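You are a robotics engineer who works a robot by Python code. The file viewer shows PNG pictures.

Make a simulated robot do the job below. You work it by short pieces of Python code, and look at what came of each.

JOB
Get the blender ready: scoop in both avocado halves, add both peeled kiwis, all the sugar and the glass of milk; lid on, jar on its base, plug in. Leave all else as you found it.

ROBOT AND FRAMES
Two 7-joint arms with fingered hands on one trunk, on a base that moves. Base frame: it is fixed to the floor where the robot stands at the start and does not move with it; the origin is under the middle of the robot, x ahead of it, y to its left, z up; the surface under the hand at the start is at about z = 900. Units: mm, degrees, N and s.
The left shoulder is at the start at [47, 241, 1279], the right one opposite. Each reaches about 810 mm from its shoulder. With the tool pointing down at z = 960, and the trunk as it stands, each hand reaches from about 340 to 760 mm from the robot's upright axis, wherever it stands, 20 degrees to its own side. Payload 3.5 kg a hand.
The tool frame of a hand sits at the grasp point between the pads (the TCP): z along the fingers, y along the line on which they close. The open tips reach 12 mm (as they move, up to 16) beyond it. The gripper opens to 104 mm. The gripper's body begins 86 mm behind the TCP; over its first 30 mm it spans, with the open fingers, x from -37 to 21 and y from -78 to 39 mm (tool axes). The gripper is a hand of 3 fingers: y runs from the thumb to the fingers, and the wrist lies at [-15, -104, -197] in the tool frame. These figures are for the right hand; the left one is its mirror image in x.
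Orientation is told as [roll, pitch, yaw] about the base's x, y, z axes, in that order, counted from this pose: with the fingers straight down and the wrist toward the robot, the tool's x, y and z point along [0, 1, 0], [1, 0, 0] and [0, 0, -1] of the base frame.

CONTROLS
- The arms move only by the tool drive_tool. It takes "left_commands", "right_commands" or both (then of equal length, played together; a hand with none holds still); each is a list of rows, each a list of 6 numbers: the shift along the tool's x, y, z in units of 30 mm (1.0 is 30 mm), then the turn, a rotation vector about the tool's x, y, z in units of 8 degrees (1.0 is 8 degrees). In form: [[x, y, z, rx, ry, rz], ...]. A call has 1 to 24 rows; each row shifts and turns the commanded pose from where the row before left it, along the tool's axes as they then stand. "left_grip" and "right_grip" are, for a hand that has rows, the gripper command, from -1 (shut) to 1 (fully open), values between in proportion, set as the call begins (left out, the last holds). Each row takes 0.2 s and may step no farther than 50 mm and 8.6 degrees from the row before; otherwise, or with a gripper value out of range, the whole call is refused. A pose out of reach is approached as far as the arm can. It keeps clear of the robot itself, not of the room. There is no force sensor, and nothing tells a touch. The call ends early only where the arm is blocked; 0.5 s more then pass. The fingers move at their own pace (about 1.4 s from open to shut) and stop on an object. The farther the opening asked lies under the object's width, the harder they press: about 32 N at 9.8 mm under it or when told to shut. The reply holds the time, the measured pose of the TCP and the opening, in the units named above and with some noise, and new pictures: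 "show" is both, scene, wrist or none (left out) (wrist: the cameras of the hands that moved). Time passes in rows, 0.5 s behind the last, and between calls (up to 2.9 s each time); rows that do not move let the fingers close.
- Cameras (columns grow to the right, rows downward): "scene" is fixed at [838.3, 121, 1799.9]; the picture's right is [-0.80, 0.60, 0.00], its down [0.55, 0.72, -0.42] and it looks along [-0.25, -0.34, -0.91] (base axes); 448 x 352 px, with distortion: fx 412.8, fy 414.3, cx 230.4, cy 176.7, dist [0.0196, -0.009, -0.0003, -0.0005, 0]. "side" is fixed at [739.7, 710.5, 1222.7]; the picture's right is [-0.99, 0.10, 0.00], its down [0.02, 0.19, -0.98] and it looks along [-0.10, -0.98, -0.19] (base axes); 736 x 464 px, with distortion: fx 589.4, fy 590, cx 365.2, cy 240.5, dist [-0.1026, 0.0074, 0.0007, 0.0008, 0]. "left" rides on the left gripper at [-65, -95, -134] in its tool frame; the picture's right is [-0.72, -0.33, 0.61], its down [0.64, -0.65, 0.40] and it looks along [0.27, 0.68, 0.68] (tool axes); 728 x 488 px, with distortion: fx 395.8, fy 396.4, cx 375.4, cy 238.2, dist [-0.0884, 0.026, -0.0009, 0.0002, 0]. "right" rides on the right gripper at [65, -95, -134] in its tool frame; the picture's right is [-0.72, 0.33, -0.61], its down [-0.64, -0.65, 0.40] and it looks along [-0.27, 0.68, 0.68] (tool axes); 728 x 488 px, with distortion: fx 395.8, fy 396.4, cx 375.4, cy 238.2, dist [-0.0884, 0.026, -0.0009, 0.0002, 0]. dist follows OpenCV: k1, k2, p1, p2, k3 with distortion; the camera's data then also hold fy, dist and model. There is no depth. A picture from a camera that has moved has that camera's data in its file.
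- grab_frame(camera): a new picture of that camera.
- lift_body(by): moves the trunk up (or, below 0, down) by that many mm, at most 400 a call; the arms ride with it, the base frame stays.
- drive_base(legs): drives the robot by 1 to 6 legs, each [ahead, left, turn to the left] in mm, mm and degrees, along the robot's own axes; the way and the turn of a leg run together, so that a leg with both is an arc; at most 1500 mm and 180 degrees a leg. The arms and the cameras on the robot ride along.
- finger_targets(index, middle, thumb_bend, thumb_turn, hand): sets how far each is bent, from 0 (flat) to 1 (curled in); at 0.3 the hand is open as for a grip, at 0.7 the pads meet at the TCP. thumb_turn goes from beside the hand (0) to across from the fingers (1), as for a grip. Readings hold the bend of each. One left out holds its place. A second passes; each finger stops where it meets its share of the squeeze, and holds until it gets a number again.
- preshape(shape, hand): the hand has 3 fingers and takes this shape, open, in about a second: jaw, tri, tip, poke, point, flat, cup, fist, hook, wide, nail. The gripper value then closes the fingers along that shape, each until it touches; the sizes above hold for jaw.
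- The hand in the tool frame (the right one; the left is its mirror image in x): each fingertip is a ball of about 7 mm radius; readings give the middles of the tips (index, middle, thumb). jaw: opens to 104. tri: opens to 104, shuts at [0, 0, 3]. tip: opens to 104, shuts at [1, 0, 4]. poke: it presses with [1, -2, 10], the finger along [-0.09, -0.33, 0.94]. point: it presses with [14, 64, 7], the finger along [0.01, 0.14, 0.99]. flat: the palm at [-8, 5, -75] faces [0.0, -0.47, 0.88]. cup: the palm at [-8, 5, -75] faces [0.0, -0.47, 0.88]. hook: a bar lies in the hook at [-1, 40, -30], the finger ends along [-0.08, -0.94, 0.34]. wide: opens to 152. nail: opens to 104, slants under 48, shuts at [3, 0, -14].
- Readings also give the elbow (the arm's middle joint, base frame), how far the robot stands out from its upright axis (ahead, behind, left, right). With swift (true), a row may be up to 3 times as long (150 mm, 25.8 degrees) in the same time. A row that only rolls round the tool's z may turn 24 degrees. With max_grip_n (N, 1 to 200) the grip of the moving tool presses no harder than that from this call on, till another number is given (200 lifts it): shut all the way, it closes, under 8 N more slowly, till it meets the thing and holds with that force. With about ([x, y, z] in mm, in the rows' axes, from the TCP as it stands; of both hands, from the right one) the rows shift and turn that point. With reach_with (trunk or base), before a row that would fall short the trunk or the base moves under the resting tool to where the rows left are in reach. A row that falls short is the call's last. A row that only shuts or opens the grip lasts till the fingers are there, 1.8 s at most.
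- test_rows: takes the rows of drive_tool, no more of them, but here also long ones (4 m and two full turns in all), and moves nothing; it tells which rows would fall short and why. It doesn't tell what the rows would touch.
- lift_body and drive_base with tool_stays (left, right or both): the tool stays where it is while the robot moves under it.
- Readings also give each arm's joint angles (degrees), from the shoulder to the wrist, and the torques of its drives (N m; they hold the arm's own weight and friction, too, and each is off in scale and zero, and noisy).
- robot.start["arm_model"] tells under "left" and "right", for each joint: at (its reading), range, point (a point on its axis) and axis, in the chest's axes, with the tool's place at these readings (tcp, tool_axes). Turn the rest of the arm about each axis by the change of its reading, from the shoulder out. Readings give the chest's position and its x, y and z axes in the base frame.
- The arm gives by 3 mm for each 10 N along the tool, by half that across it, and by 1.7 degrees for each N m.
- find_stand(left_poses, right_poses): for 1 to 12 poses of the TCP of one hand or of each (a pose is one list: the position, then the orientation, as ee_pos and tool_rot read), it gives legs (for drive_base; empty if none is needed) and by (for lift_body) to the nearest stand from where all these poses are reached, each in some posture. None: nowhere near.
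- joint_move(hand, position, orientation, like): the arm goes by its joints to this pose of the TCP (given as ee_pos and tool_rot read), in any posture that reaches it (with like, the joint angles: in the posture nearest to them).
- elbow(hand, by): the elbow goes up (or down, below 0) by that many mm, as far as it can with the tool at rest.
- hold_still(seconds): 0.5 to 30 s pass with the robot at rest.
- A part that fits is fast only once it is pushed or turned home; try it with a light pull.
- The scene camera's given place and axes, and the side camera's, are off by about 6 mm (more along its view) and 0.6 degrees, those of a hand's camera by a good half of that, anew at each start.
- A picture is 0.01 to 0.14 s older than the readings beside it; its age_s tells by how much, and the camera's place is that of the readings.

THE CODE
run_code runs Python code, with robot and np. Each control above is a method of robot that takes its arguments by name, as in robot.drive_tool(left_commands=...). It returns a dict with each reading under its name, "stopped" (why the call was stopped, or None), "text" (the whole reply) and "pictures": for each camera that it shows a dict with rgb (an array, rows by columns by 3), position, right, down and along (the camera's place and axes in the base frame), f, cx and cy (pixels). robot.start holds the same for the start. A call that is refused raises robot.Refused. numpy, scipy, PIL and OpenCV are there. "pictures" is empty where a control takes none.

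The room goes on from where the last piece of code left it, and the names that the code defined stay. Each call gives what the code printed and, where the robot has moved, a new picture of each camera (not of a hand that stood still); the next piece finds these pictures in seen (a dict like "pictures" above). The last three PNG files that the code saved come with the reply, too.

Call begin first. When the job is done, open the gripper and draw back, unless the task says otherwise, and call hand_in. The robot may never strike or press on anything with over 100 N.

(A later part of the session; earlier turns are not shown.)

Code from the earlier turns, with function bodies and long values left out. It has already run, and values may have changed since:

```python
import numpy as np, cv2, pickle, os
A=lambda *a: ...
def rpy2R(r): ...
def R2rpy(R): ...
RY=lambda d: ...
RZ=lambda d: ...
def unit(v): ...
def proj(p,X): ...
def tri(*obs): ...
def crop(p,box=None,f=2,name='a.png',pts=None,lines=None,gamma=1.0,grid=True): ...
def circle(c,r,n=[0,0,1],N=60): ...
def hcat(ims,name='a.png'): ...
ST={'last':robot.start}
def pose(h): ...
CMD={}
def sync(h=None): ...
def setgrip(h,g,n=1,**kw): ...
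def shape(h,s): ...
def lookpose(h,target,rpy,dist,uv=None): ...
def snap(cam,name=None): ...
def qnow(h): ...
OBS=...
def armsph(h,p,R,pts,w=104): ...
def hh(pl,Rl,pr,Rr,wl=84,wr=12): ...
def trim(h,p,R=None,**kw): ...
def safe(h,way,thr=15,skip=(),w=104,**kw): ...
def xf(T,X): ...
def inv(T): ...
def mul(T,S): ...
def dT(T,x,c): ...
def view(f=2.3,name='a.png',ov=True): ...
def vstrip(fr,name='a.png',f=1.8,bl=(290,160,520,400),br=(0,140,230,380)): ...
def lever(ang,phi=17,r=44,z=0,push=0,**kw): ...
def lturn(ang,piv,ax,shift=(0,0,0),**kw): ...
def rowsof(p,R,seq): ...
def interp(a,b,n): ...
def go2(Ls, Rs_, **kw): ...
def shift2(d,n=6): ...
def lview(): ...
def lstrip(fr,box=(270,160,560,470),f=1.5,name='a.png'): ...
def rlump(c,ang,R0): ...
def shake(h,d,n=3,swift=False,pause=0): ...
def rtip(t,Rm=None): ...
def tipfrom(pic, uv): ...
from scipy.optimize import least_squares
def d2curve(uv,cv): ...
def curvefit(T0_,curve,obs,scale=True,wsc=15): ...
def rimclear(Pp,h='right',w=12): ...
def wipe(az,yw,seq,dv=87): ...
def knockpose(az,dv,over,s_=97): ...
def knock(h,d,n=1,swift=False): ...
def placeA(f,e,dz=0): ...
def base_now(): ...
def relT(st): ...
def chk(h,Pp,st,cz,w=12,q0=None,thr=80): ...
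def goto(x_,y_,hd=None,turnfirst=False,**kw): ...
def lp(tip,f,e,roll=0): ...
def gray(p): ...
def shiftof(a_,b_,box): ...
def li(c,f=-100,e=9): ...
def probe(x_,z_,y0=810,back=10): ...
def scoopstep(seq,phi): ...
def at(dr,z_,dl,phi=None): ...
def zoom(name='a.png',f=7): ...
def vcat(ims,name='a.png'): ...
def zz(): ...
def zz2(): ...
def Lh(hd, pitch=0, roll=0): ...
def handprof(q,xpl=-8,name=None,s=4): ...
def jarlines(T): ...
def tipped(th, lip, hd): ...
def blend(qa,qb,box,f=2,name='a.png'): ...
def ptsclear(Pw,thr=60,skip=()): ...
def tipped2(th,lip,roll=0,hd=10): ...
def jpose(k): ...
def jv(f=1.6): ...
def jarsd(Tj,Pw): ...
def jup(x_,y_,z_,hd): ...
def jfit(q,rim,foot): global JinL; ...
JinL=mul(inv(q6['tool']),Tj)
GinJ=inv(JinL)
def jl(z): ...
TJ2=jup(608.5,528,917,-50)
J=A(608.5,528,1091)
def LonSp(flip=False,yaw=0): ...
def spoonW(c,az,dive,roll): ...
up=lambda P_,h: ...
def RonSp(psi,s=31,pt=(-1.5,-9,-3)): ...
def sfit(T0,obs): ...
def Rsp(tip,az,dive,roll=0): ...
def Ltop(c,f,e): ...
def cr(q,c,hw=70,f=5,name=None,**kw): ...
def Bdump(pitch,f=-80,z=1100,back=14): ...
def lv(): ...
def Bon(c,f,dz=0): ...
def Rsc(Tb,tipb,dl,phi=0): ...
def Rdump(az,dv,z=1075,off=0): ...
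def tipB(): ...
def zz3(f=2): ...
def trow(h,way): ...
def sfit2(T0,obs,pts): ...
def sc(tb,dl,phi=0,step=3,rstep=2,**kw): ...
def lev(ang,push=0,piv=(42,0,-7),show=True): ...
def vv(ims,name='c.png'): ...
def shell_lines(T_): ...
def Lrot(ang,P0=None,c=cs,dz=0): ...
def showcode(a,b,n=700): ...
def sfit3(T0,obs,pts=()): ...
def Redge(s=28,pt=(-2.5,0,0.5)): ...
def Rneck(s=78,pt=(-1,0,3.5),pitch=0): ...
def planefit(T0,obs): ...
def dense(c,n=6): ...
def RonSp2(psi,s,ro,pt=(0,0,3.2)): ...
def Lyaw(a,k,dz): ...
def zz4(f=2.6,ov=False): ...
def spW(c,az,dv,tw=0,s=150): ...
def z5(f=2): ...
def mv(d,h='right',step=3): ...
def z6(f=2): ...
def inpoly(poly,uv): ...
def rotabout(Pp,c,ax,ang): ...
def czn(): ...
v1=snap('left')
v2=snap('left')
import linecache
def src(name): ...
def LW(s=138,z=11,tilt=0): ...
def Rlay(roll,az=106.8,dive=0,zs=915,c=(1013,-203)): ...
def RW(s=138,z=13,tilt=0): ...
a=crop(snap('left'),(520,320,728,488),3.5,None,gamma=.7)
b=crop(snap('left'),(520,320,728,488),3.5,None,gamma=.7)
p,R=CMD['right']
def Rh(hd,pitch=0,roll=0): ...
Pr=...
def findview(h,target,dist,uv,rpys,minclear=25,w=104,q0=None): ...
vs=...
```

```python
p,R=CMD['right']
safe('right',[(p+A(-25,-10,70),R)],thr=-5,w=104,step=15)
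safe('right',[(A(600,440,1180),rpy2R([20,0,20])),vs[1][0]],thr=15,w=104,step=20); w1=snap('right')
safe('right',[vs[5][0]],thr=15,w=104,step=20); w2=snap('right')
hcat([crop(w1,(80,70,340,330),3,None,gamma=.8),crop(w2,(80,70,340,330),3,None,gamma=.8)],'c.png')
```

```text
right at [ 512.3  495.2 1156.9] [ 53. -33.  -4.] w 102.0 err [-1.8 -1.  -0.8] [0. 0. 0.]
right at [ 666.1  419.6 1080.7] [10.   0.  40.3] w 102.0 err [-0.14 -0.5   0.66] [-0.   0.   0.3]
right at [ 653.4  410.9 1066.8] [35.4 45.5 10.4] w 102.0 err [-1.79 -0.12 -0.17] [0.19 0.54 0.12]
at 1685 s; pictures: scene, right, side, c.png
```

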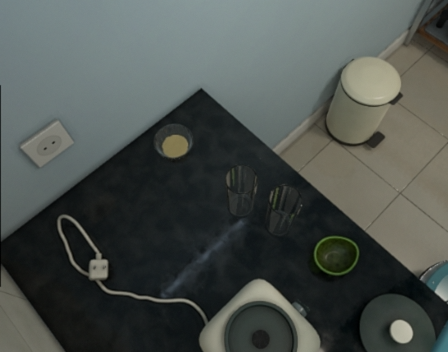

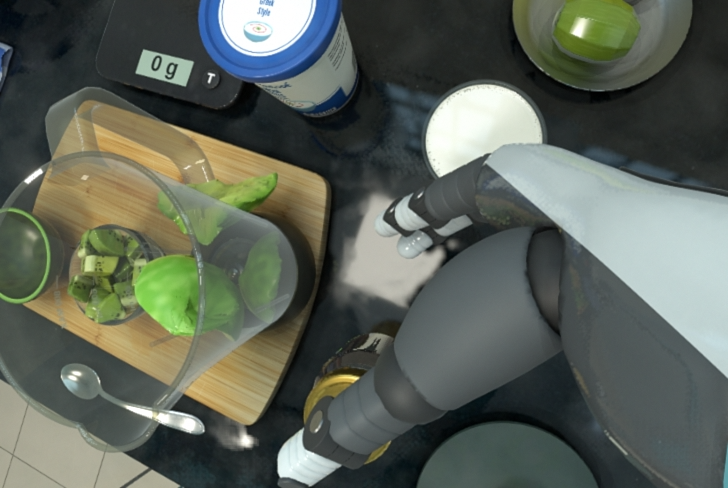

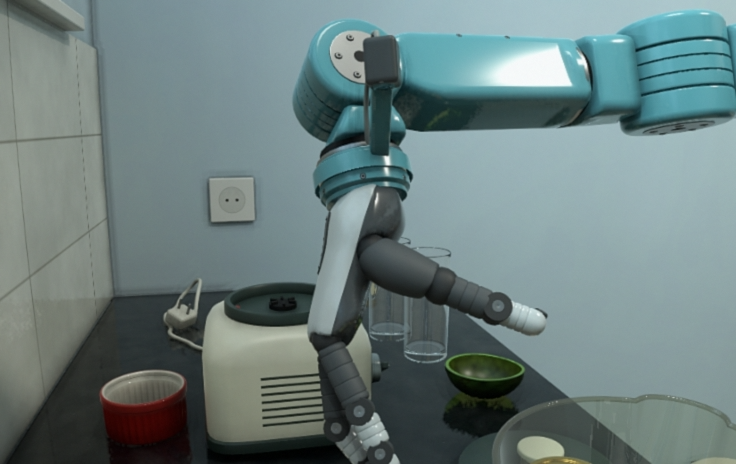

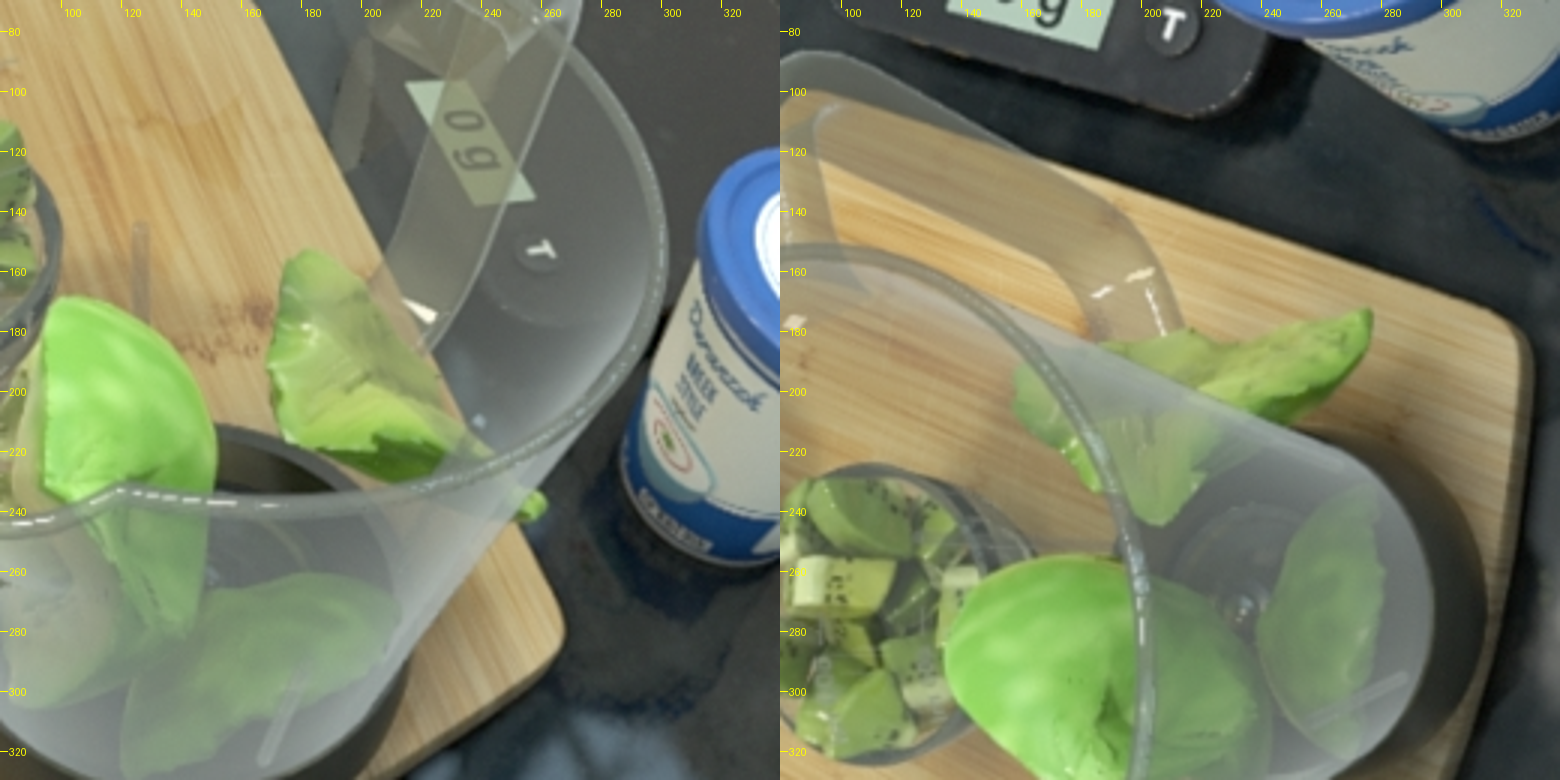

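```python
def jp_(q_): d_=q_[:2]-A(J[0],J[1]); return 'r %.0f az %.0f'%(np.hypot(*d_),np.degrees(np.arctan2(d_[1],d_[0])))
for o in [[(w1,(261,238)),(w2,(275,174)),(v1,(483,152)),(v2,(479,158))],[(w1,(173,217)),(w2,(206,244)),(v1,(539,198)),(v2,(533,205))],[(w1,(180,153)),(w2,(158,197)),(v1,(479,211)),(v2,(478,197))]]:
    q_,e_=tri(*o); print(q_.round(),e_,jp_(q_))
o1=[(180,152),(192,157),(205,178),(225,200),(243,220),(262,235),(258,244),(240,238),(222,230),(205,228),(185,221),(173,217),(168,190),(173,162)]
o2=[(277,172),(276,186),(262,202),(247,211),(232,216),(220,228),(212,241),(204,245),(195,236),(185,233),(172,220),(157,207),(158,192),(170,186),(195,183),(217,179),(225,184),(250,181)]
o3=[(481,151),(495,150),(505,146),(521,146),(526,165),(535,180),(540,200),(520,208),(505,214),(480,214),(477,200),(481,175)]
o4=[(477,157),(495,157),(508,159),(522,158),(531,178),(534,205),(520,210),(505,205),(492,208),(477,198),(480,185)]
g=np.mgrid[600:720:2,490:620:2,930:1030:2].reshape(3,-1).T.astype(float)
m=inpoly(o1,proj(w1,g)); g=g[m]; g=g[inpoly(o2,proj(w2,g))]; g=g[inpoly(o3,proj(v1,g))]; g=g[inpoly(o4,proj(v2,g))]
print(len(g)*8/1000,'cm3'); d_=g[:,:2]-A(J[0],J[1]); r_=np.hypot(*d_.T); az_=np.degrees(np.arctan2(d_[:,1],d_[:,0]))
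for a0 in range(-15,75,10):
    s_=(az_>=a0)&(az_<a0+10)
    if s_.any(): o_=s_&(r_>54); print(a0,'r',r_[s_].min().round(),r_[s_].max().round(),'z',g[s_,2].min(),g[s_,2].max(),'n',s_.sum(),'outside',o_.sum(),(g[o_,2].min(),g[o_,2].max()) if o_.any() else '')
LUMP=g
```

```text
[691. 531. 960.] [0.7, 1.5, 1.3, 0.7] r 83 az 2
[627. 540. 990.] [1.8, 0.5, 0.6, 1.7] r 22 az 33
[642. 590. 992.] [1.6, 3.7, 2.6, 3.8] r 71 az 62
51.304 cm3
-15 r 56.0 68.0 z 974.0 990.0 n 43 outside 43 (np.float64(974.0), np.float64(990.0))
-5 r 46.0 82.0 z 956.0 996.0 n 644 outside 537 (np.float64(956.0), np.float64(996.0))
5 r 32.0 78.0 z 956.0 1002.0 n 947 outside 582 (np.float64(956.0), np.float64(996.0))
15 r 26.0 68.0 z 954.0 1004.0 n 1135 outside 412 (np.float64(954.0), np.float64(994.0))
25 r 25.0 66.0 z 956.0 1008.0 n 1190 outside 302 (np.float64(956.0), np.float64(994.0))
35 r 24.0 66.0 z 962.0 1012.0 n 1037 outside 277 (np.float64(962.0), np.float64(998.0))
45 r 28.0 69.0 z 972.0 1016.0 n 1015 outside 354 (np.float64(972.0), np.float64(1008.0))
55 r 34.0 70.0 z 980.0 1010.0 n 402 outside 248 (np.float64(982.0), np.float64(1008.0))
at 1685 s; pictures: none, as the robot has not moved
```

```python
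s_=(r_>58)&(az_<22); wg=LUMP[s_]; cw=wg.mean(0); w_,v_=np.linalg.eigh(np.cov((wg-cw).T)); print(cw.round(),jp_(cw),np.sqrt(w_*5).round(),v_.T.round(2))
cl_=LUMP.mean(0); w_,v_=np.linalg.eigh(np.cov((LUMP-cl_).T)); print(cl_.round(),np.sqrt(w_*5).round(),v_.T.round(2))
for x_ in (666,672,678,684):
    s2=LUMP[np.abs(LUMP[:,0]-x_)<1]
    print(x_,[(int(y_),int(s2[s2[:,1]==y_][:,2].min()),int(s2[s2[:,1]==y_][:,2].max())) for y_ in range(516,570,6) if (s2[:,1]==y_).any()])
print(TJ2,JinL, GinJ)
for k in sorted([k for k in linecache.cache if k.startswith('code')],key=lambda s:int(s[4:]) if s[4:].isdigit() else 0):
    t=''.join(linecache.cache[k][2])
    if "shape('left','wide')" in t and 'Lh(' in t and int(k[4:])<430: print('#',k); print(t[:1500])
```

```text
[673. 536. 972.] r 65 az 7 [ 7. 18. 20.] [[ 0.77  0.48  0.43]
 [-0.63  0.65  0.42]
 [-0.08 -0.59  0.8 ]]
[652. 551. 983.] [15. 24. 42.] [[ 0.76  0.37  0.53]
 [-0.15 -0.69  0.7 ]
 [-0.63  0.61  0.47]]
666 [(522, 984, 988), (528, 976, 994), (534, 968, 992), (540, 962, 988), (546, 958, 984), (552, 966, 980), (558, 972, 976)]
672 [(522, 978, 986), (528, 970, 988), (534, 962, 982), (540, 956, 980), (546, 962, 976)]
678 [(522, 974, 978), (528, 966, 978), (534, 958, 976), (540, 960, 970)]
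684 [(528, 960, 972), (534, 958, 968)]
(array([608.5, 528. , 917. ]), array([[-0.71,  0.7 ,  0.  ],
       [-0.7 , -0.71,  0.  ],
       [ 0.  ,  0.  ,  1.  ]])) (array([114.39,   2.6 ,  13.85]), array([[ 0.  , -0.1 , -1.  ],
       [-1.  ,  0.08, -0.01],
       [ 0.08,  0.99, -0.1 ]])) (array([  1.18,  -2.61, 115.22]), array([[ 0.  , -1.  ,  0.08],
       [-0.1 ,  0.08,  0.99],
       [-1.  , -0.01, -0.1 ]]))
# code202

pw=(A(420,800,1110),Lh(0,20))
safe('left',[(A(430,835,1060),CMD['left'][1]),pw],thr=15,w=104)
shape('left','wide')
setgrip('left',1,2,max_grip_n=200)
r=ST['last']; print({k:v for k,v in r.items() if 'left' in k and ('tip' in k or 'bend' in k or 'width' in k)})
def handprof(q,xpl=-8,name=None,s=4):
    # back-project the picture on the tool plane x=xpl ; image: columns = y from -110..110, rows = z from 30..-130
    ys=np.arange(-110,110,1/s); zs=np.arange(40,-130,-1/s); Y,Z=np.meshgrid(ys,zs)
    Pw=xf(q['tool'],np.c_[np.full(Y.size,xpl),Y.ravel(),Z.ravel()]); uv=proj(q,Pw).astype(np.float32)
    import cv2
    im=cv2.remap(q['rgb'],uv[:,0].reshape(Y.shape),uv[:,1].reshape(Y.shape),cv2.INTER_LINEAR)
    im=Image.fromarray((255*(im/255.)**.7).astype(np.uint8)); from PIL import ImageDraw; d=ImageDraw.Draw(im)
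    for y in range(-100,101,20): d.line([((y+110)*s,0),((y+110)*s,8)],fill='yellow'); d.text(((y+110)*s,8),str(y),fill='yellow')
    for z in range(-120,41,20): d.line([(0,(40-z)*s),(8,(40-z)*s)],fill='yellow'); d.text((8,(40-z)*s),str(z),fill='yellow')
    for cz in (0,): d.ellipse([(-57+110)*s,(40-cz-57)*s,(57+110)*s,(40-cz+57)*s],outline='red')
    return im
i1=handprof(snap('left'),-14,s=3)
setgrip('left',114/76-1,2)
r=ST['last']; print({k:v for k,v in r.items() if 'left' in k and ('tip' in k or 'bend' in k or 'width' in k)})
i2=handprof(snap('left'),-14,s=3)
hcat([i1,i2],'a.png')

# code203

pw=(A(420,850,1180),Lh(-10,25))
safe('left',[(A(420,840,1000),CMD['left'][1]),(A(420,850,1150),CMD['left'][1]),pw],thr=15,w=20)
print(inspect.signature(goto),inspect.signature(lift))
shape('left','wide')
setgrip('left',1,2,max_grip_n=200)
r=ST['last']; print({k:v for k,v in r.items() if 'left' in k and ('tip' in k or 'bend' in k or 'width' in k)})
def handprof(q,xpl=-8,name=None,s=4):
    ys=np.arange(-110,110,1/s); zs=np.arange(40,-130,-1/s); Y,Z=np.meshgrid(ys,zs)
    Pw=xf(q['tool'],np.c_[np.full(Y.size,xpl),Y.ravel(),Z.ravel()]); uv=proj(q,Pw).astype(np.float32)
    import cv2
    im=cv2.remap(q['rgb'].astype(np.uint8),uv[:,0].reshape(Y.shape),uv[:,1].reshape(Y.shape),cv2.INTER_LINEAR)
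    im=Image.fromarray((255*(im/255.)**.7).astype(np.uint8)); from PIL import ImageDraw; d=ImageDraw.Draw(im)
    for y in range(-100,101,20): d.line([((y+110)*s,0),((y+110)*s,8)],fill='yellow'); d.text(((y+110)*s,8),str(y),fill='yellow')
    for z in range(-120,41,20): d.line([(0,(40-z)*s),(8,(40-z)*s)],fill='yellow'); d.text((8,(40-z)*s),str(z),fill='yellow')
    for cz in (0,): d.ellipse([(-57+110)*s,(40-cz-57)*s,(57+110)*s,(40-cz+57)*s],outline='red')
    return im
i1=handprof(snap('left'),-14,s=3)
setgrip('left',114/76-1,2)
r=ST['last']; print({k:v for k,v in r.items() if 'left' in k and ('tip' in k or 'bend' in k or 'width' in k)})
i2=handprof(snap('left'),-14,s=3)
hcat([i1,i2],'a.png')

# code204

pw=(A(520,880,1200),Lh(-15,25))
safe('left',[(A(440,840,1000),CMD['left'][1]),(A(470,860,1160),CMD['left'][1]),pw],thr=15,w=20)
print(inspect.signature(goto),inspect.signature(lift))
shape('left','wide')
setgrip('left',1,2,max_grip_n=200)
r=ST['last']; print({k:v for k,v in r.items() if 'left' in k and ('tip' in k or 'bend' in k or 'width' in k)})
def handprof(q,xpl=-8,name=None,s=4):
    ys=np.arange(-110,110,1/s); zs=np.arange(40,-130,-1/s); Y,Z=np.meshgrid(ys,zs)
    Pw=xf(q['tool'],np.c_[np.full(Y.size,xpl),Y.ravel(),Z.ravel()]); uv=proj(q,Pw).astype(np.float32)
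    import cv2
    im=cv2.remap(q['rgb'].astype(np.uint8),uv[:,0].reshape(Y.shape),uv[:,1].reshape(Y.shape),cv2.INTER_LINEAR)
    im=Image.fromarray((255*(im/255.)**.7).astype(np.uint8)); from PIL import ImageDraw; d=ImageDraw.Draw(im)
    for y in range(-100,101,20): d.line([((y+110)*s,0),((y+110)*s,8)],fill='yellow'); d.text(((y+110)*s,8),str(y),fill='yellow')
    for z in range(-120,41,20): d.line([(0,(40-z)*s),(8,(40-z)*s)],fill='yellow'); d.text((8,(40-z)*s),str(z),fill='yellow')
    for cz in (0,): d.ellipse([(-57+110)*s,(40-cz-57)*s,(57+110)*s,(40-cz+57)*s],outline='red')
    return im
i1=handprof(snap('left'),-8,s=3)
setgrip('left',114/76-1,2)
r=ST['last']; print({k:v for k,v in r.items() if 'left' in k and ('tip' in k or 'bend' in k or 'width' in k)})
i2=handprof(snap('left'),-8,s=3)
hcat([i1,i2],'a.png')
at 1685 s; pictures: none, as the robot has not moved
```

```python
def Rpin(hd,pitch,n=(0.77,0.48,0.43)):
    z=RZ(hd)@RY(pitch)@A(1,0,0); n=A(n); y=unit(n-z*(n@z)); return np.c_[np.cross(y,z),y,z]
def jarcl(Pp,h,w,Jc=None,zf=917):
    Jc=A(J[:2]) if Jc is None else Jc; o=[]
    for c,r,n in armsph(h,*Pp,None,w):
        rr=np.interp(c[2]-zf,[0,27,174],[50,50.5,61]); dr=np.hypot(*(c[:2]-Jc))-rr; dz=c[2]-zf-174
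        o.append((round(float((np.hypot(max(dr,0),dz) if dz>0 else dr)-r)),n))
    return sorted(o)[:3]
Wp=A(679,532,968)
for hd_,pt in [(110,25),(115,20),(105,32)]:
    Rw=Rpin(hd_,pt); Pr=(Wp-Rw@A(3,0,2),Rw); print(hd_,pt,'y',Rw[:,1].round(2),jarcl(Pr,'right',26))
    for stn in [(80,450,30),(90,400,25),(70,470,20)]:
        q_,e_,cl=chk('right',Pr,stn,1270,w=26,q0=A(50,50,-70,90,-150,20,-70),thr=40); cl.pop('jar',0)
        q2,e2,cl2=chk('right',(Pr[0]+A(0,-45,190),Rw),stn,1270,w=26,q0=A(q_),thr=0)
        print('   ',stn,q_,e_,cl,q2,e2)
for hdl in (-15,-30):
  Pl=(A(J[0],J[1],1034)+Lh(hdl,8)[:,2]*2,Lh(hdl,8)); print(hdl,hh(*Pl,*Pr,114,26),hh(*Pl,Pr[0]+A(-7,-41,60),Rw,114,26))
  for stn in [(80,450,30),(90,400,25),(70,470,20)]:
    q_,e_,cl=chk('left',Pl,stn,1270,w=130,q0=A(33,45,-65,120,141,85,-5),thr=40); cl.pop('jar',0); print('   ',stn,q_,e_,cl)
print(qnow('left'),qnow('right'))
```

```text
110 25 y [0.76 0.49 0.42] [(-4, 'hand11'), (7, 'hand10'), (22, 'hand8')]
    (80, 450, 30) [52, 53, -78, 70, -161, -37, -81] 0.0 {'honey': (10, 'hand12'), 'milk': (11, 'hand3'), 'yog': (4, 'hand6'), 'jarh': (24, 'hand8')} [95, 75, -106, 95, -162, -29, -61] 0.0
    (90, 400, 25) [60, 40, -85, 64, -160, -34, -81] 0.0 {'honey': (10, 'hand12'), 'milk': (11, 'hand3'), 'yog': (4, 'hand6'), 'jarh': (24, 'hand8')} [90, 60, -99, 92, -162, -22, -61] 0.0
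    (70, 470, 20) [66, 37, -96, 52, -157, -47, -78] 0.0 {'honey': (10, 'hand12'), 'milk': (11, 'hand3'), 'yog': (4, 'hand6'), 'jarh': (24, 'hand8')} [95, 57, -107, 81, -162, -36, -58] 0.0
115 20 y [0.75 0.52 0.41] [(-4, 'hand11'), (10, 'hand10'), (21, 'hand8')]
    (80, 450, 30) [56, 49, -84, 59, -159, -49, -77] 0.0 {'counter': (30, 'hand0'), 'honey': (12, 'hand12'), 'milk': (0, 'hand2'), 'yog': (1, 'hand6'), 'jarh': (23, 'hand8')} [87, 72, -99, 89, -162, -38, -58] 0.0
    (90, 400, 25) [62, 35, -90, 52, -158, -46, -76] 0.0 {'counter': (30, 'hand0'), 'honey': (12, 'hand12'), 'milk': (0, 'hand2'), 'yog': (1, 'hand6'), 'jarh': (23, 'hand8')} [86, 58, -97, 85, -162, -31, -58] 0.0
    (70, 470, 20) [66, 29, -100, 35, -155, -61, -71] 0.1 {'counter': (30, 'hand0'), 'honey': (12, 'hand12'), 'milk': (0, 'hand2'), 'yog': (1, 'hand6'), 'jarh': (23, 'hand8')} [91, 54, -105, 74, -161, -45, -56] 0.0
105 32 y [0.77 0.48 0.43] [(-4, 'hand11'), (3, 'hand10'), (19, 'hand9')]
    (80, 450, 30) [51, 57, -75, 80, -162, -25, -85] 0.1 {'honey': (20, 'hand13'), 'milk': (25, 'hand3'), 'yog': (7, 'hand6'), 'jarh': (25, 'hand8')} [112, 76, -122, 101, -162, -20, -63] 0.0
    (90, 400, 25) [59, 44, -82, 74, -162, -20, -85] 0.0 {'honey': (20, 'hand13'), 'milk': (25, 'hand3'), 'yog': (7, 'hand6'), 'jarh': (25, 'hand8')} [99, 62, -107, 98, -162, -13, -62] 0.0
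    (70, 470, 20) [68, 43, -95, 65, -157, -33, -83] 0.0 {'honey': (20, 'hand13'), 'milk': (25, 'hand3'), 'yog': (7, 'hand6'), 'jarh': (25, 'hand8')} [104, 59, -115, 88, -162, -26, -61] 0.0
-15 (47, 'hand11', 'hand12') (41, 'hand11', 'hand10')
    (80, 450, 30) [43, -13, -82, 76, 134, 76, -11] 0.0 {'honey': (28, 'hand11'), 'kbowl': (30, 'hand5'), 'jarh': (12, 'hand8')}
    (90, 400, 25) [43, 0, -78, 90, 136, 79, -13] 0.0 {'honey': (28, 'hand11'), 'kbowl': (30, 'hand5'), 'jarh': (12, 'hand8')}
    (70, 470, 20) [43, -8, -78, 80, 133, 83, -11] 0.0 {'honey': (28, 'hand11'), 'kbowl': (30, 'hand5'), 'jarh': (12, 'hand8')}
-30 (53, 'hand11', 'hand12') (58, 'hand11', 'hand10')
    (80, 450, 30) [47, -3, -82, 85, 141, 61, -13] 0.0 {'honey': (30, 'hand11'), 'kbowl': (28, 'hand4'), 'jarh': (-3, 'hand8')}
    (90, 400, 25) [46, 10, -79, 97, 142, 62, -14] 0.0 {'honey': (30, 'hand11'), 'kbowl': (28, 'hand4'), 'jarh': (-3, 'hand8')}
    (70, 470, 20) [45, 2, -79, 90, 139, 68, -13] 0.0 {'honey': (30, 'hand11'), 'kbowl': (28, 'hand4'), 'jarh': (-3, 'hand8')}
[ 105.4   54.2 -109.2   91.5  109.4  -36.7   45.7] [ 85.1  28.7 -76.2  29.5 105.6 -88.7  27.3]
at 1685 s; pictures: none, as the robot has not moved
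```

```python
safe('right',[(A(640,380,1170),CMD['right'][1]),(A(600,300,1200),Rpin(80,30,(0.9,0.0,0.43)))],thr=15,w=104,step=25)
safe('left',[(A(500,800,1200),CMD['left'][1])],thr=15,w=104)
goto(70,440,20); sync(); print(base_now(),czn(),pose('right')[0],pose('left')[0])
shape('left','wide'); setgrip('left',132/76-1,2,max_grip_n=200)
RlJ=Lh(-15,8); PlJ=(A(J[0],J[1],1032)+RlJ[:,2]*2,RlJ)
way=[(A(490,640,1170),Lh(-20,20)),(PlJ[0]-RlJ[:,2]*125+A(0,0,40),RlJ),(PlJ[0]-RlJ[:,2]*110,RlJ)]
print(trow('left',way))
```

```text
right at [ 600.7  297.7 1199.8] [ 57.1 -23.1   4.1] w 102.0 err [ 0.7 -2.3 -0.2] [ 0.03  0.01 -0.15]
left at [ 501.6  798.1 1199.9] [-39.9  10.3  14.8] w 103.1 err [ 1.6 -1.9 -0.1] [0. 0. 0.]
base [68.8, 440.3, 20.3]
[ 68.8 440.3  20.3] 1306.3 [ 653.   277.9 1199.8] [ 505.4  763.  1200.1]
left at [ 505.6  763.3 1200. ] [-39.9  10.4  20.2] w 131.5 err [ 0.2  0.3 -0.1] [0. 0. 0.]
every row is in reach
left fingertips at the last pose, as now bent (base frame): [[519.0, 628.0, 1054.0], [519.0, 629.0, 1037.0], [480.0, 488.0, 1048.0]]
at 1696 s; pictures: scene, right, left, side
```

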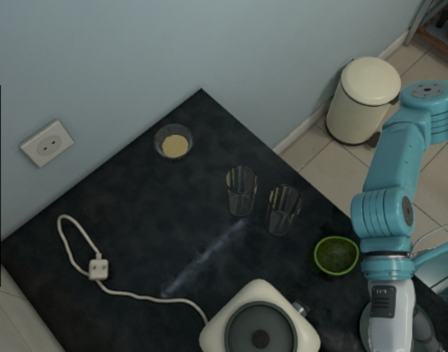

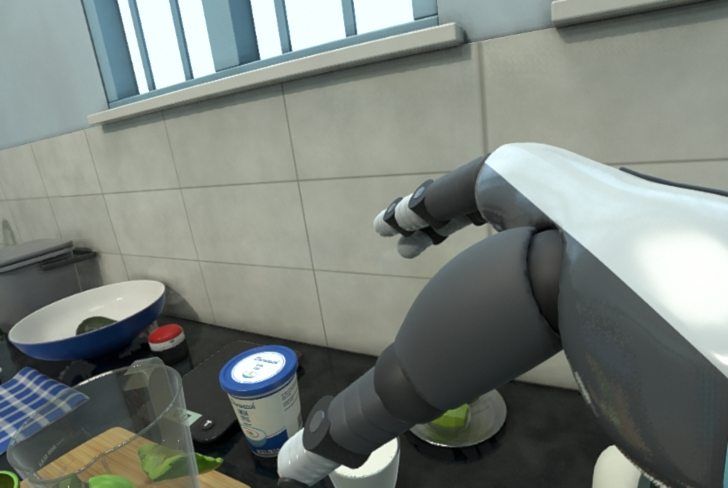

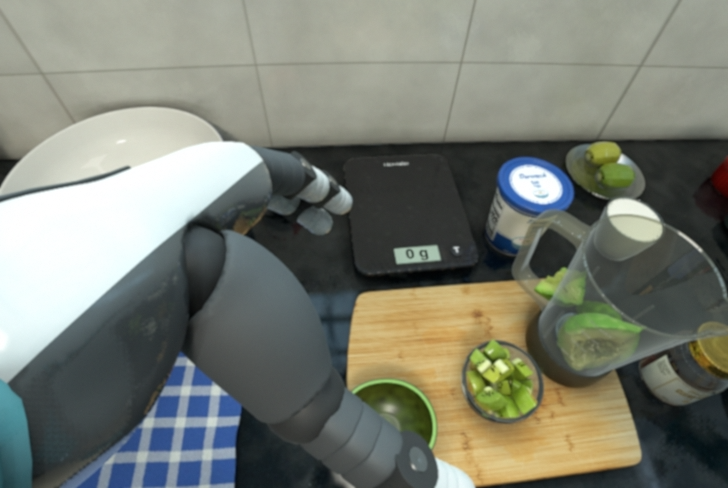

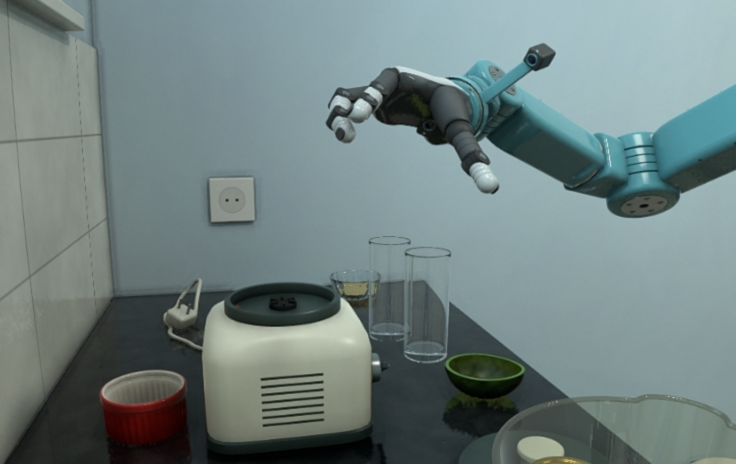

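```python
safe('left',way,thr=10,w=132,step=20); ql=snap('left')
crop(ql,(250,60,728,488),2.4,'c.png',lines=jarlines(TJ2),gamma=.8)
```

```text
left at [ 505.3  556.7 1047.1] [-82.1   0.1  75.1] w 131.6 err [0.1  1.02 0.07] [-0.12 -0.07  0.1 ]
at 1701 s; pictures: scene, left, side, c.png
```

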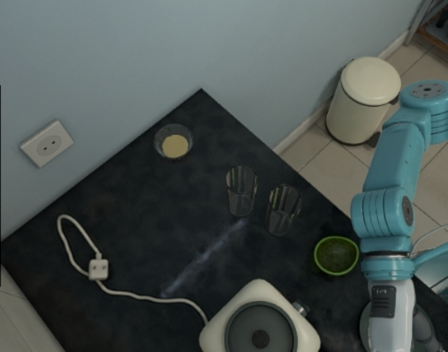

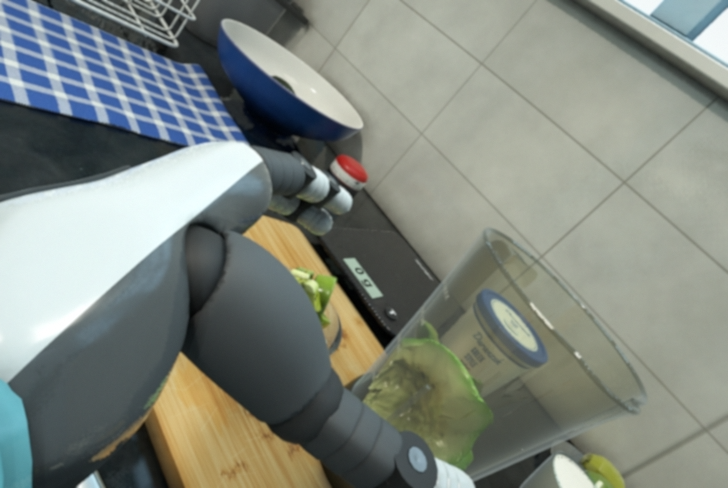

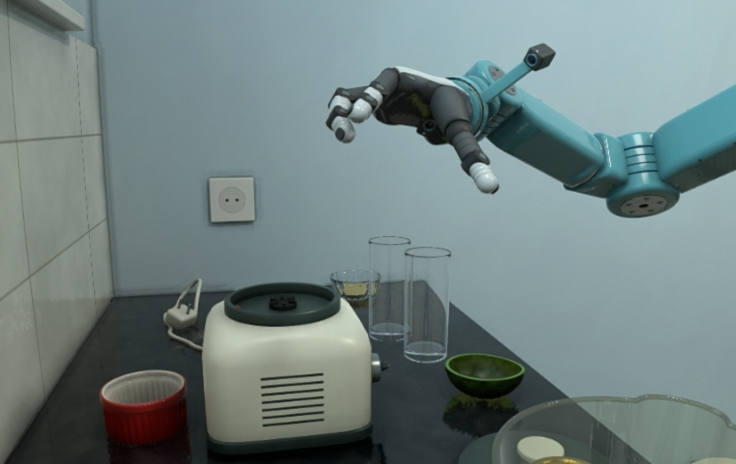

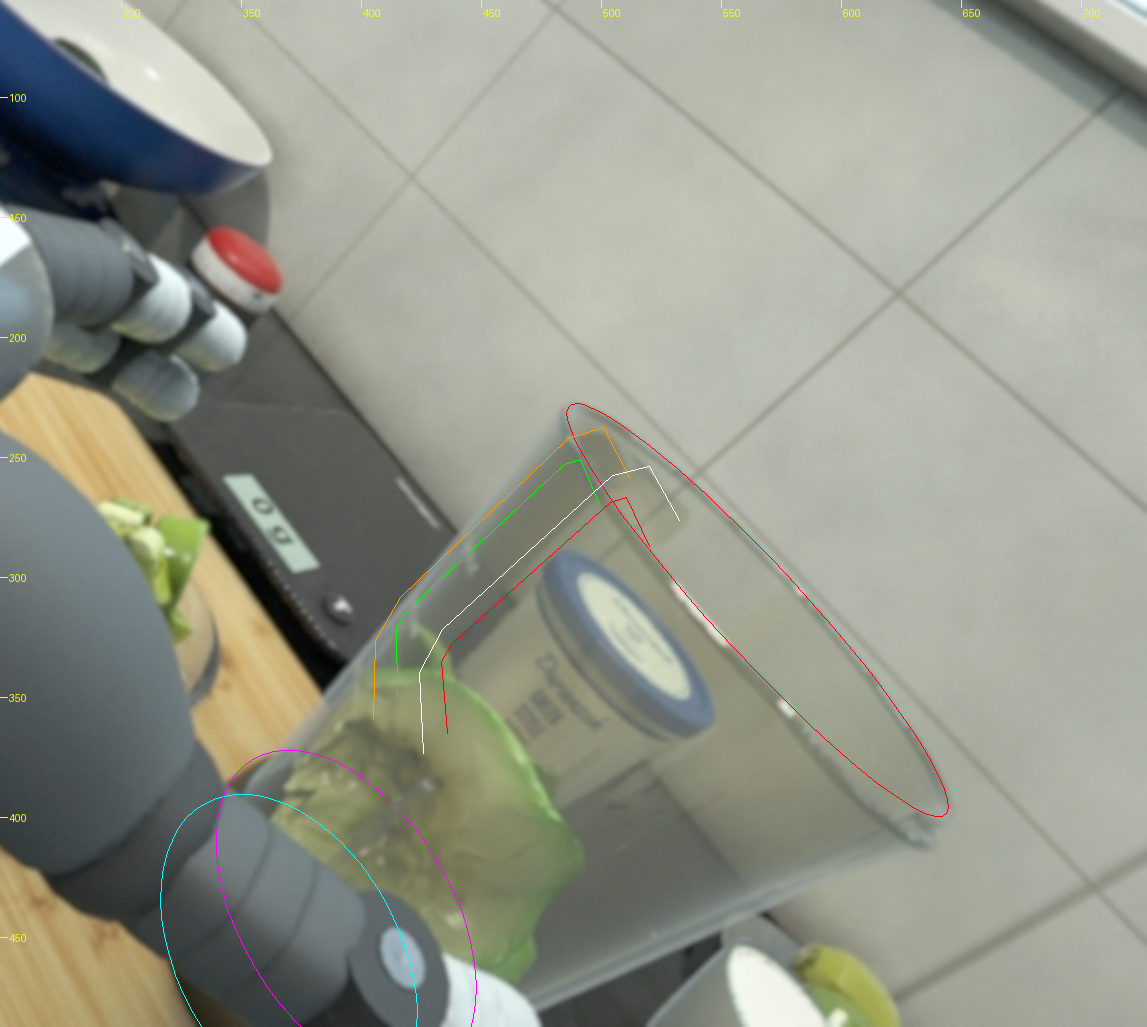

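```python
safe('left',[PlJ],thr=8,w=132,skip=('jar','jarh'),step=12); trim('left',PlJ[0])
setgrip('left',-1,1,max_grip_n=200); r=ST['last']; print(r['left_gripper_width'],r['left_fingertips'],r['left_joint torques'])
JinL=mul(inv(pose('left')),TJ2)
def Ljar(x_,y_,z_,haz,T=None):  # left pose for jar foot at x,y,z with the handle toward haz
    return mul((A(x_,y_,z_),RZ(haz-180)),inv(JinL))
print(Ljar(J[0],J[1],917,45)[0],pose('left')[0])
safe('left',[Ljar(J[0],J[1],930,45)],thr=5,w=114,skip=('jar','jarh'),step=5); print(ST['last']['left_joint torques'])
safe('left',[Ljar(J[0],J[1]+3,1005,45),Ljar(J[0]+5,J[1]+5,1005,20)],thr=5,w=114,skip=('jar','jarh'),step=12,rstep=4)
ql=snap('left'); qr=snap('right'); qs=snap('side'); Tj=mul(ql['tool'],JinL)
hcat([crop(ql,(300,0,728,488),1.5,None,lines=jarlines(Tj),gamma=.8),crop(qs,(440,100,736,464),2,None,lines=jarlines(Tj))],'c.png')
```

```text
left at [ 611.8  528.8 1031.5] [-82.1   0.2  75. ] w 131.6 err [ 1.39  1.31 -0.22] [-0.22 -0.04  0.  ]
left at [ 608.8  528.  1033. ] [-82.    0.1  75.1] w 131.6 err [-0.23  1.83  1.06] [-0.1   0.03  0.1 ]
left at [ 611.   526.7 1031.3] [-82.    0.2  75. ] w 120.0 err [ 1.97  0.53 -0.64] [-0.19  0.05  0.  ]
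120.0 [[-6.5, 63.9, 0.6], [10.9, 58.1, 3.7], [0.1, -73.0, -5.7]] [9.85, -6.19, 2.75, 4.16, -1.01, 0.06, -0.06]
[ 611.01  526.72 1031.3 ] [ 611.   526.7 1031.3]
left at [ 611.1  528.5 1043.6] [-81.9   0.3  75.6] w 106.7 err [ 0.09  1.78 -0.7 ] [-0.07  0.12  0.24]
[13.86, -6.59, 4.63, 6.48, -2.16, 0.25, 0.02]
left at [ 616.1  533.  1119.8] [-81.9  -0.2  50.5] w 98.6 err [0.87 2.22 0.5 ] [ 0.37 -0.18  0.14]
at 1709 s; pictures: scene, left, side, c.png
```

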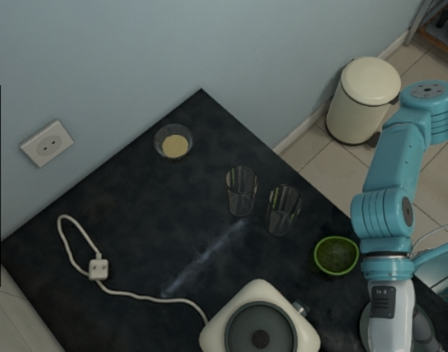

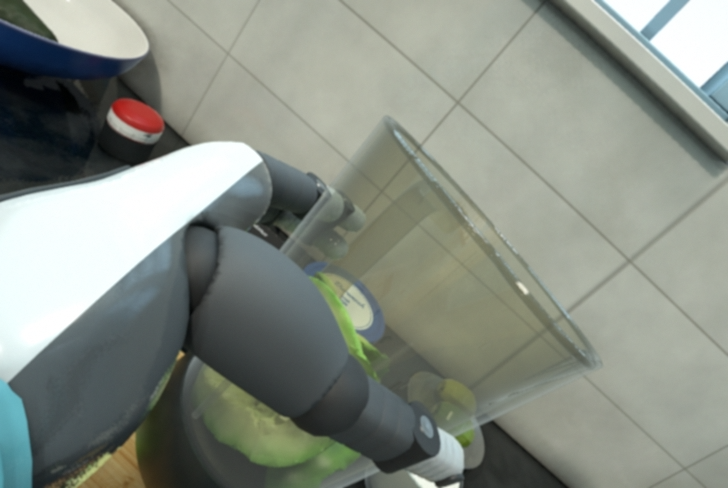

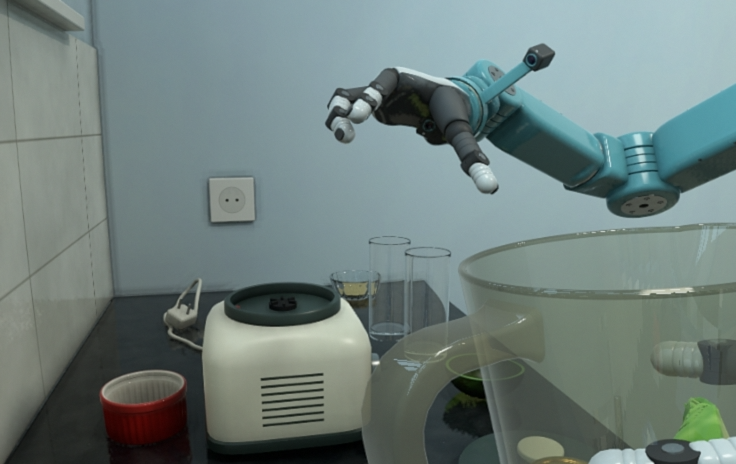

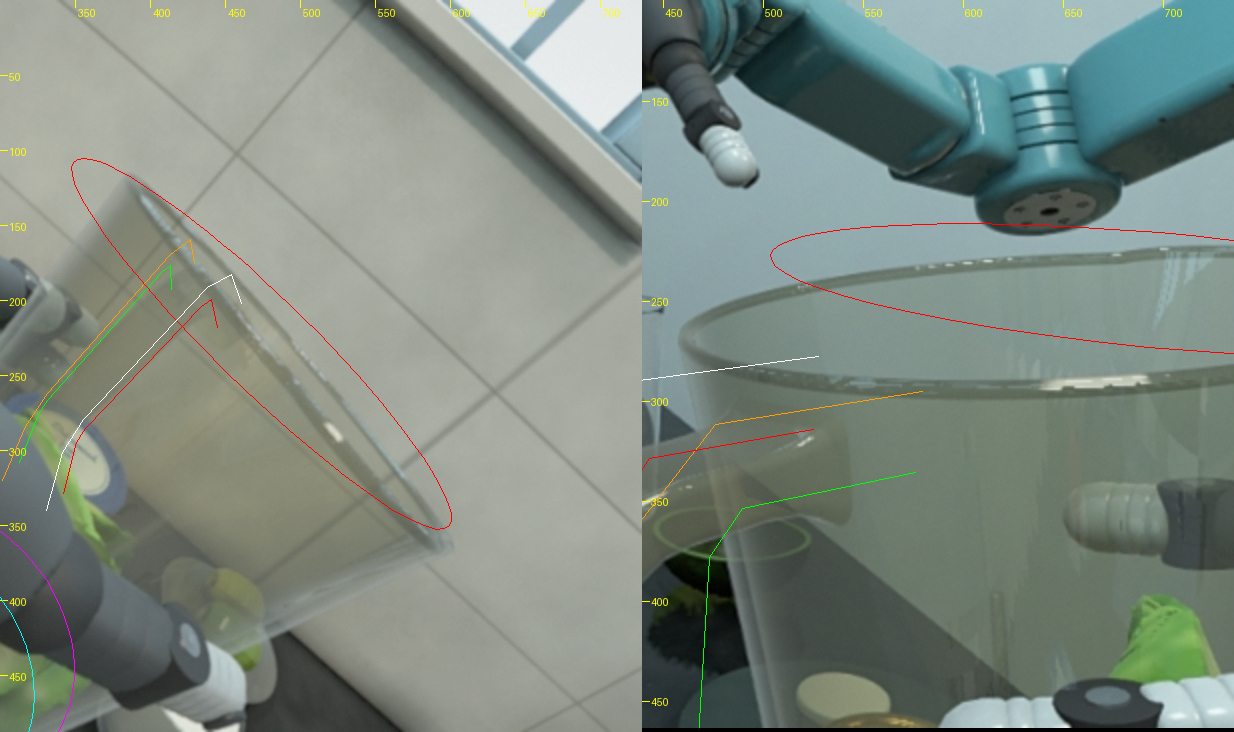

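```python
T0=mul(ql['tool'],JinL); cR=circle(A(0,0,174),60.3)
rs=[(459,268),(470,257),(500,246),(550,236),(600,231),(660,226),(720,223),(470,280),(500,289),(550,295),(600,298),(660,297),(720,293)]
rl=[(388,117),(400,124),(450,178),(500,235),(560,310),(600,362),(392,135)]
def f_(v):
    Tt=dT(T0,np.r_[v,0],A(0,0,115))
    return np.r_[d2curve(np.array(rs,float),proj(qs,xf(Tt,cR))),d2curve(np.array(rl,float),proj(ql,xf(Tt,cR))),v*0.05]
s=least_squares(f_,np.zeros(5),loss='soft_l1'); Tj=dT(T0,np.r_[s.x,0],A(0,0,115)); print(s.x.round(1),np.sqrt(np.mean(s.fun**2)).round(2),Tj[0].round(1),Tj[1][:,2].round(3))
JinL=mul(inv(ql['tool']),Tj); print('axis in tool at z115',xf(JinL,A(0,0,115)).round(1))
haz=np.degrees(np.arctan2(-Tj[1][1,0],-Tj[1][0,0]))
if np.sqrt(np.mean(s.fun**2))<3 and Tj[1][2,2]>0.95:
    safe('left',[Ljar(612,535,975,haz),Ljar(612,535,925,haz)],thr=0,w=114,skip=('jar','jarh'),step=12,rstep=3)
r=ST['last']; print(haz,r['left_gripper_width'],r['left_fingertips'],r['left_joint torques'])
ql=snap('left'); qr=snap('right'); qs=snap('side'); Tj=mul(ql['tool'],JinL)
hcat([crop(ql,(100,0,728,488),1.5,None,lines=jarlines(Tj),gamma=.8),crop(qs,(440,300,736,464),2,None,lines=jarlines(Tj))],'c.png')
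```

```text
[ 2.9 -2.8 -3.6  4.5 11. ] 5.41 [ 594.8  543.  1005.1] [ 0.19 -0.08  0.98]
axis in tool at z115 [[2.7 0.2 1.6]]
20.735899506283825 98.6 [[-5.9, 62.0, 0.7], [12.0, 58.7, 4.6], [1.7, -61.1, 0.5]] [14.98, -3.93, 6.97, 5.93, -1.77, 0.54, 0.08]
at 1709 s; pictures: c.png
```

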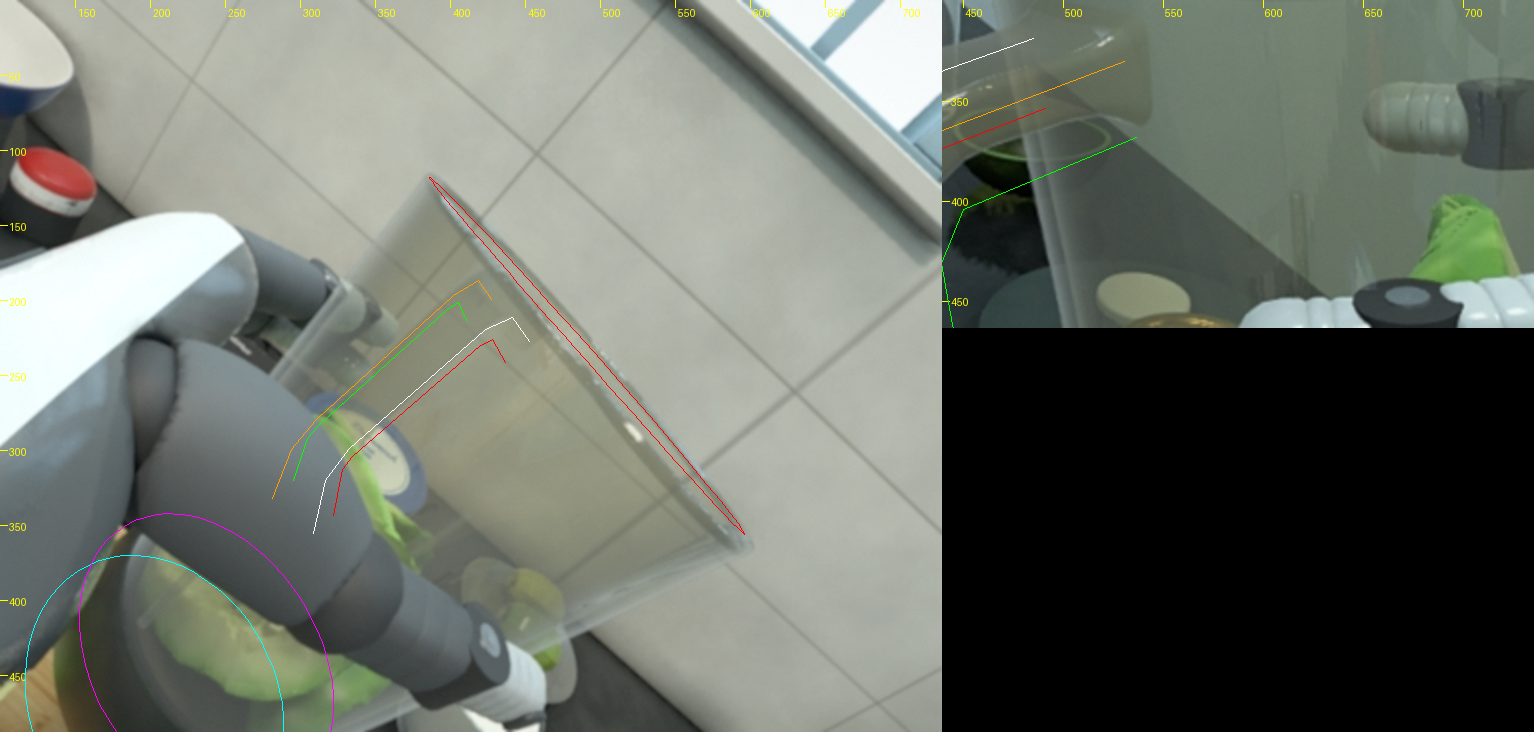

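```python
Pl=Ljar(613,533,1008,20); print(Pl[0].round(),np.round(R2rpy(Pl[1])),chk('left',Pl,base_now(),czn(),w=110,thr=60))
safe('left',[Pl],thr=0,w=114,skip=('jar','jarh'),step=8,rstep=2)
r=ST['last']; print(r['left_gripper_width'],r['left_fingertips'])
OBS['jar']=(613,533,66,1184); OBS['jarh']=(706,567,20,1176)
# wing in the jar frame
WinJ=mul(inv(TJ2),(Wp,np.eye(3))); nJ=TJ2[1].T@A(0.77,0.48,0.43); LUMPJ=xf(inv(TJ2),LUMP)
Tj=mul(pose('left'),JinL); W1=xf(Tj,WinJ[0])[0]; n1=Tj[1]@nJ; print(W1.round(),n1.round(2))
Rw=Rpin(88,25,n1); Pr=(W1-Rw@A(3,0,2),Rw); Ppre=(Pr[0]-Rw[:,2]*75+A(10,0,0),Rw)
for Pq in (Ppre,Pr): print(chk('right',Pq,base_now(),czn(),w=40,thr=50),hh(*CMD['left'],*Pq,110,40))
shape('right','tri'); setgrip('right',34/52-1,2,max_grip_n=5)
safe('right',[(Ppre[0]+A(0,-30,60),Rw),Ppre],thr=12,w=40,step=20)
ql=snap('left'); qr=snap('right'); qs=snap('side'); Tj=mul(ql['tool'],JinL)
crop(qr,(0,0,480,488),2.2,'c.png',lines=jarlines(Tj),pts=[W1],gamma=.8)
```

```text
[ 611.  534. 1126.] [-93.  -3.  51.] ([39, 10, -66, 95, -50, -45, 170], 0.0, {'jar': (4, 'hand4'), 'jarh': (29, 'hand8')})
left at [ 611.7  536.4 1125. ] [-93.3  -3.6  51.2] w 98.8 err [ 0.33  2.57 -0.58] [ 0.25 -0.14  0.44]
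98.8 [[-5.9, 62.0, 0.7], [12.0, 58.7, 4.6], [1.7, -61.1, 0.5]]
[ 679.  511. 1058.] [0.9  0.12 0.43]
([23, 38, -16, 93, 95, -26, 1], 0.2, {'jar': (33, 'hand11')}) (93, 'hand11', 'hand11')
([28, 33, -28, 88, 89, -17, 4], 0.0, {'honey': (42, 'hand1'), 'jar': (-24, 'hand11'), 'jarh': (18, 'hand8')}) (63, 'hand11', 'hand12')
right at [ 652.7  277.9 1199.4] [ 57.  -22.9   9.8] w 33.2 err [-0.3  0.  -0.4] [-0.02  0.1  -0.1 ]
right at [ 688.   439.5 1086.4] [ 62.4 -24.4  10.3] w 33.2 err [-0.33 -0.22 -2.2 ] [ 0.04 -0.04  0.13]
at 1718 s; pictures: scene, right, left, side, c.png
```

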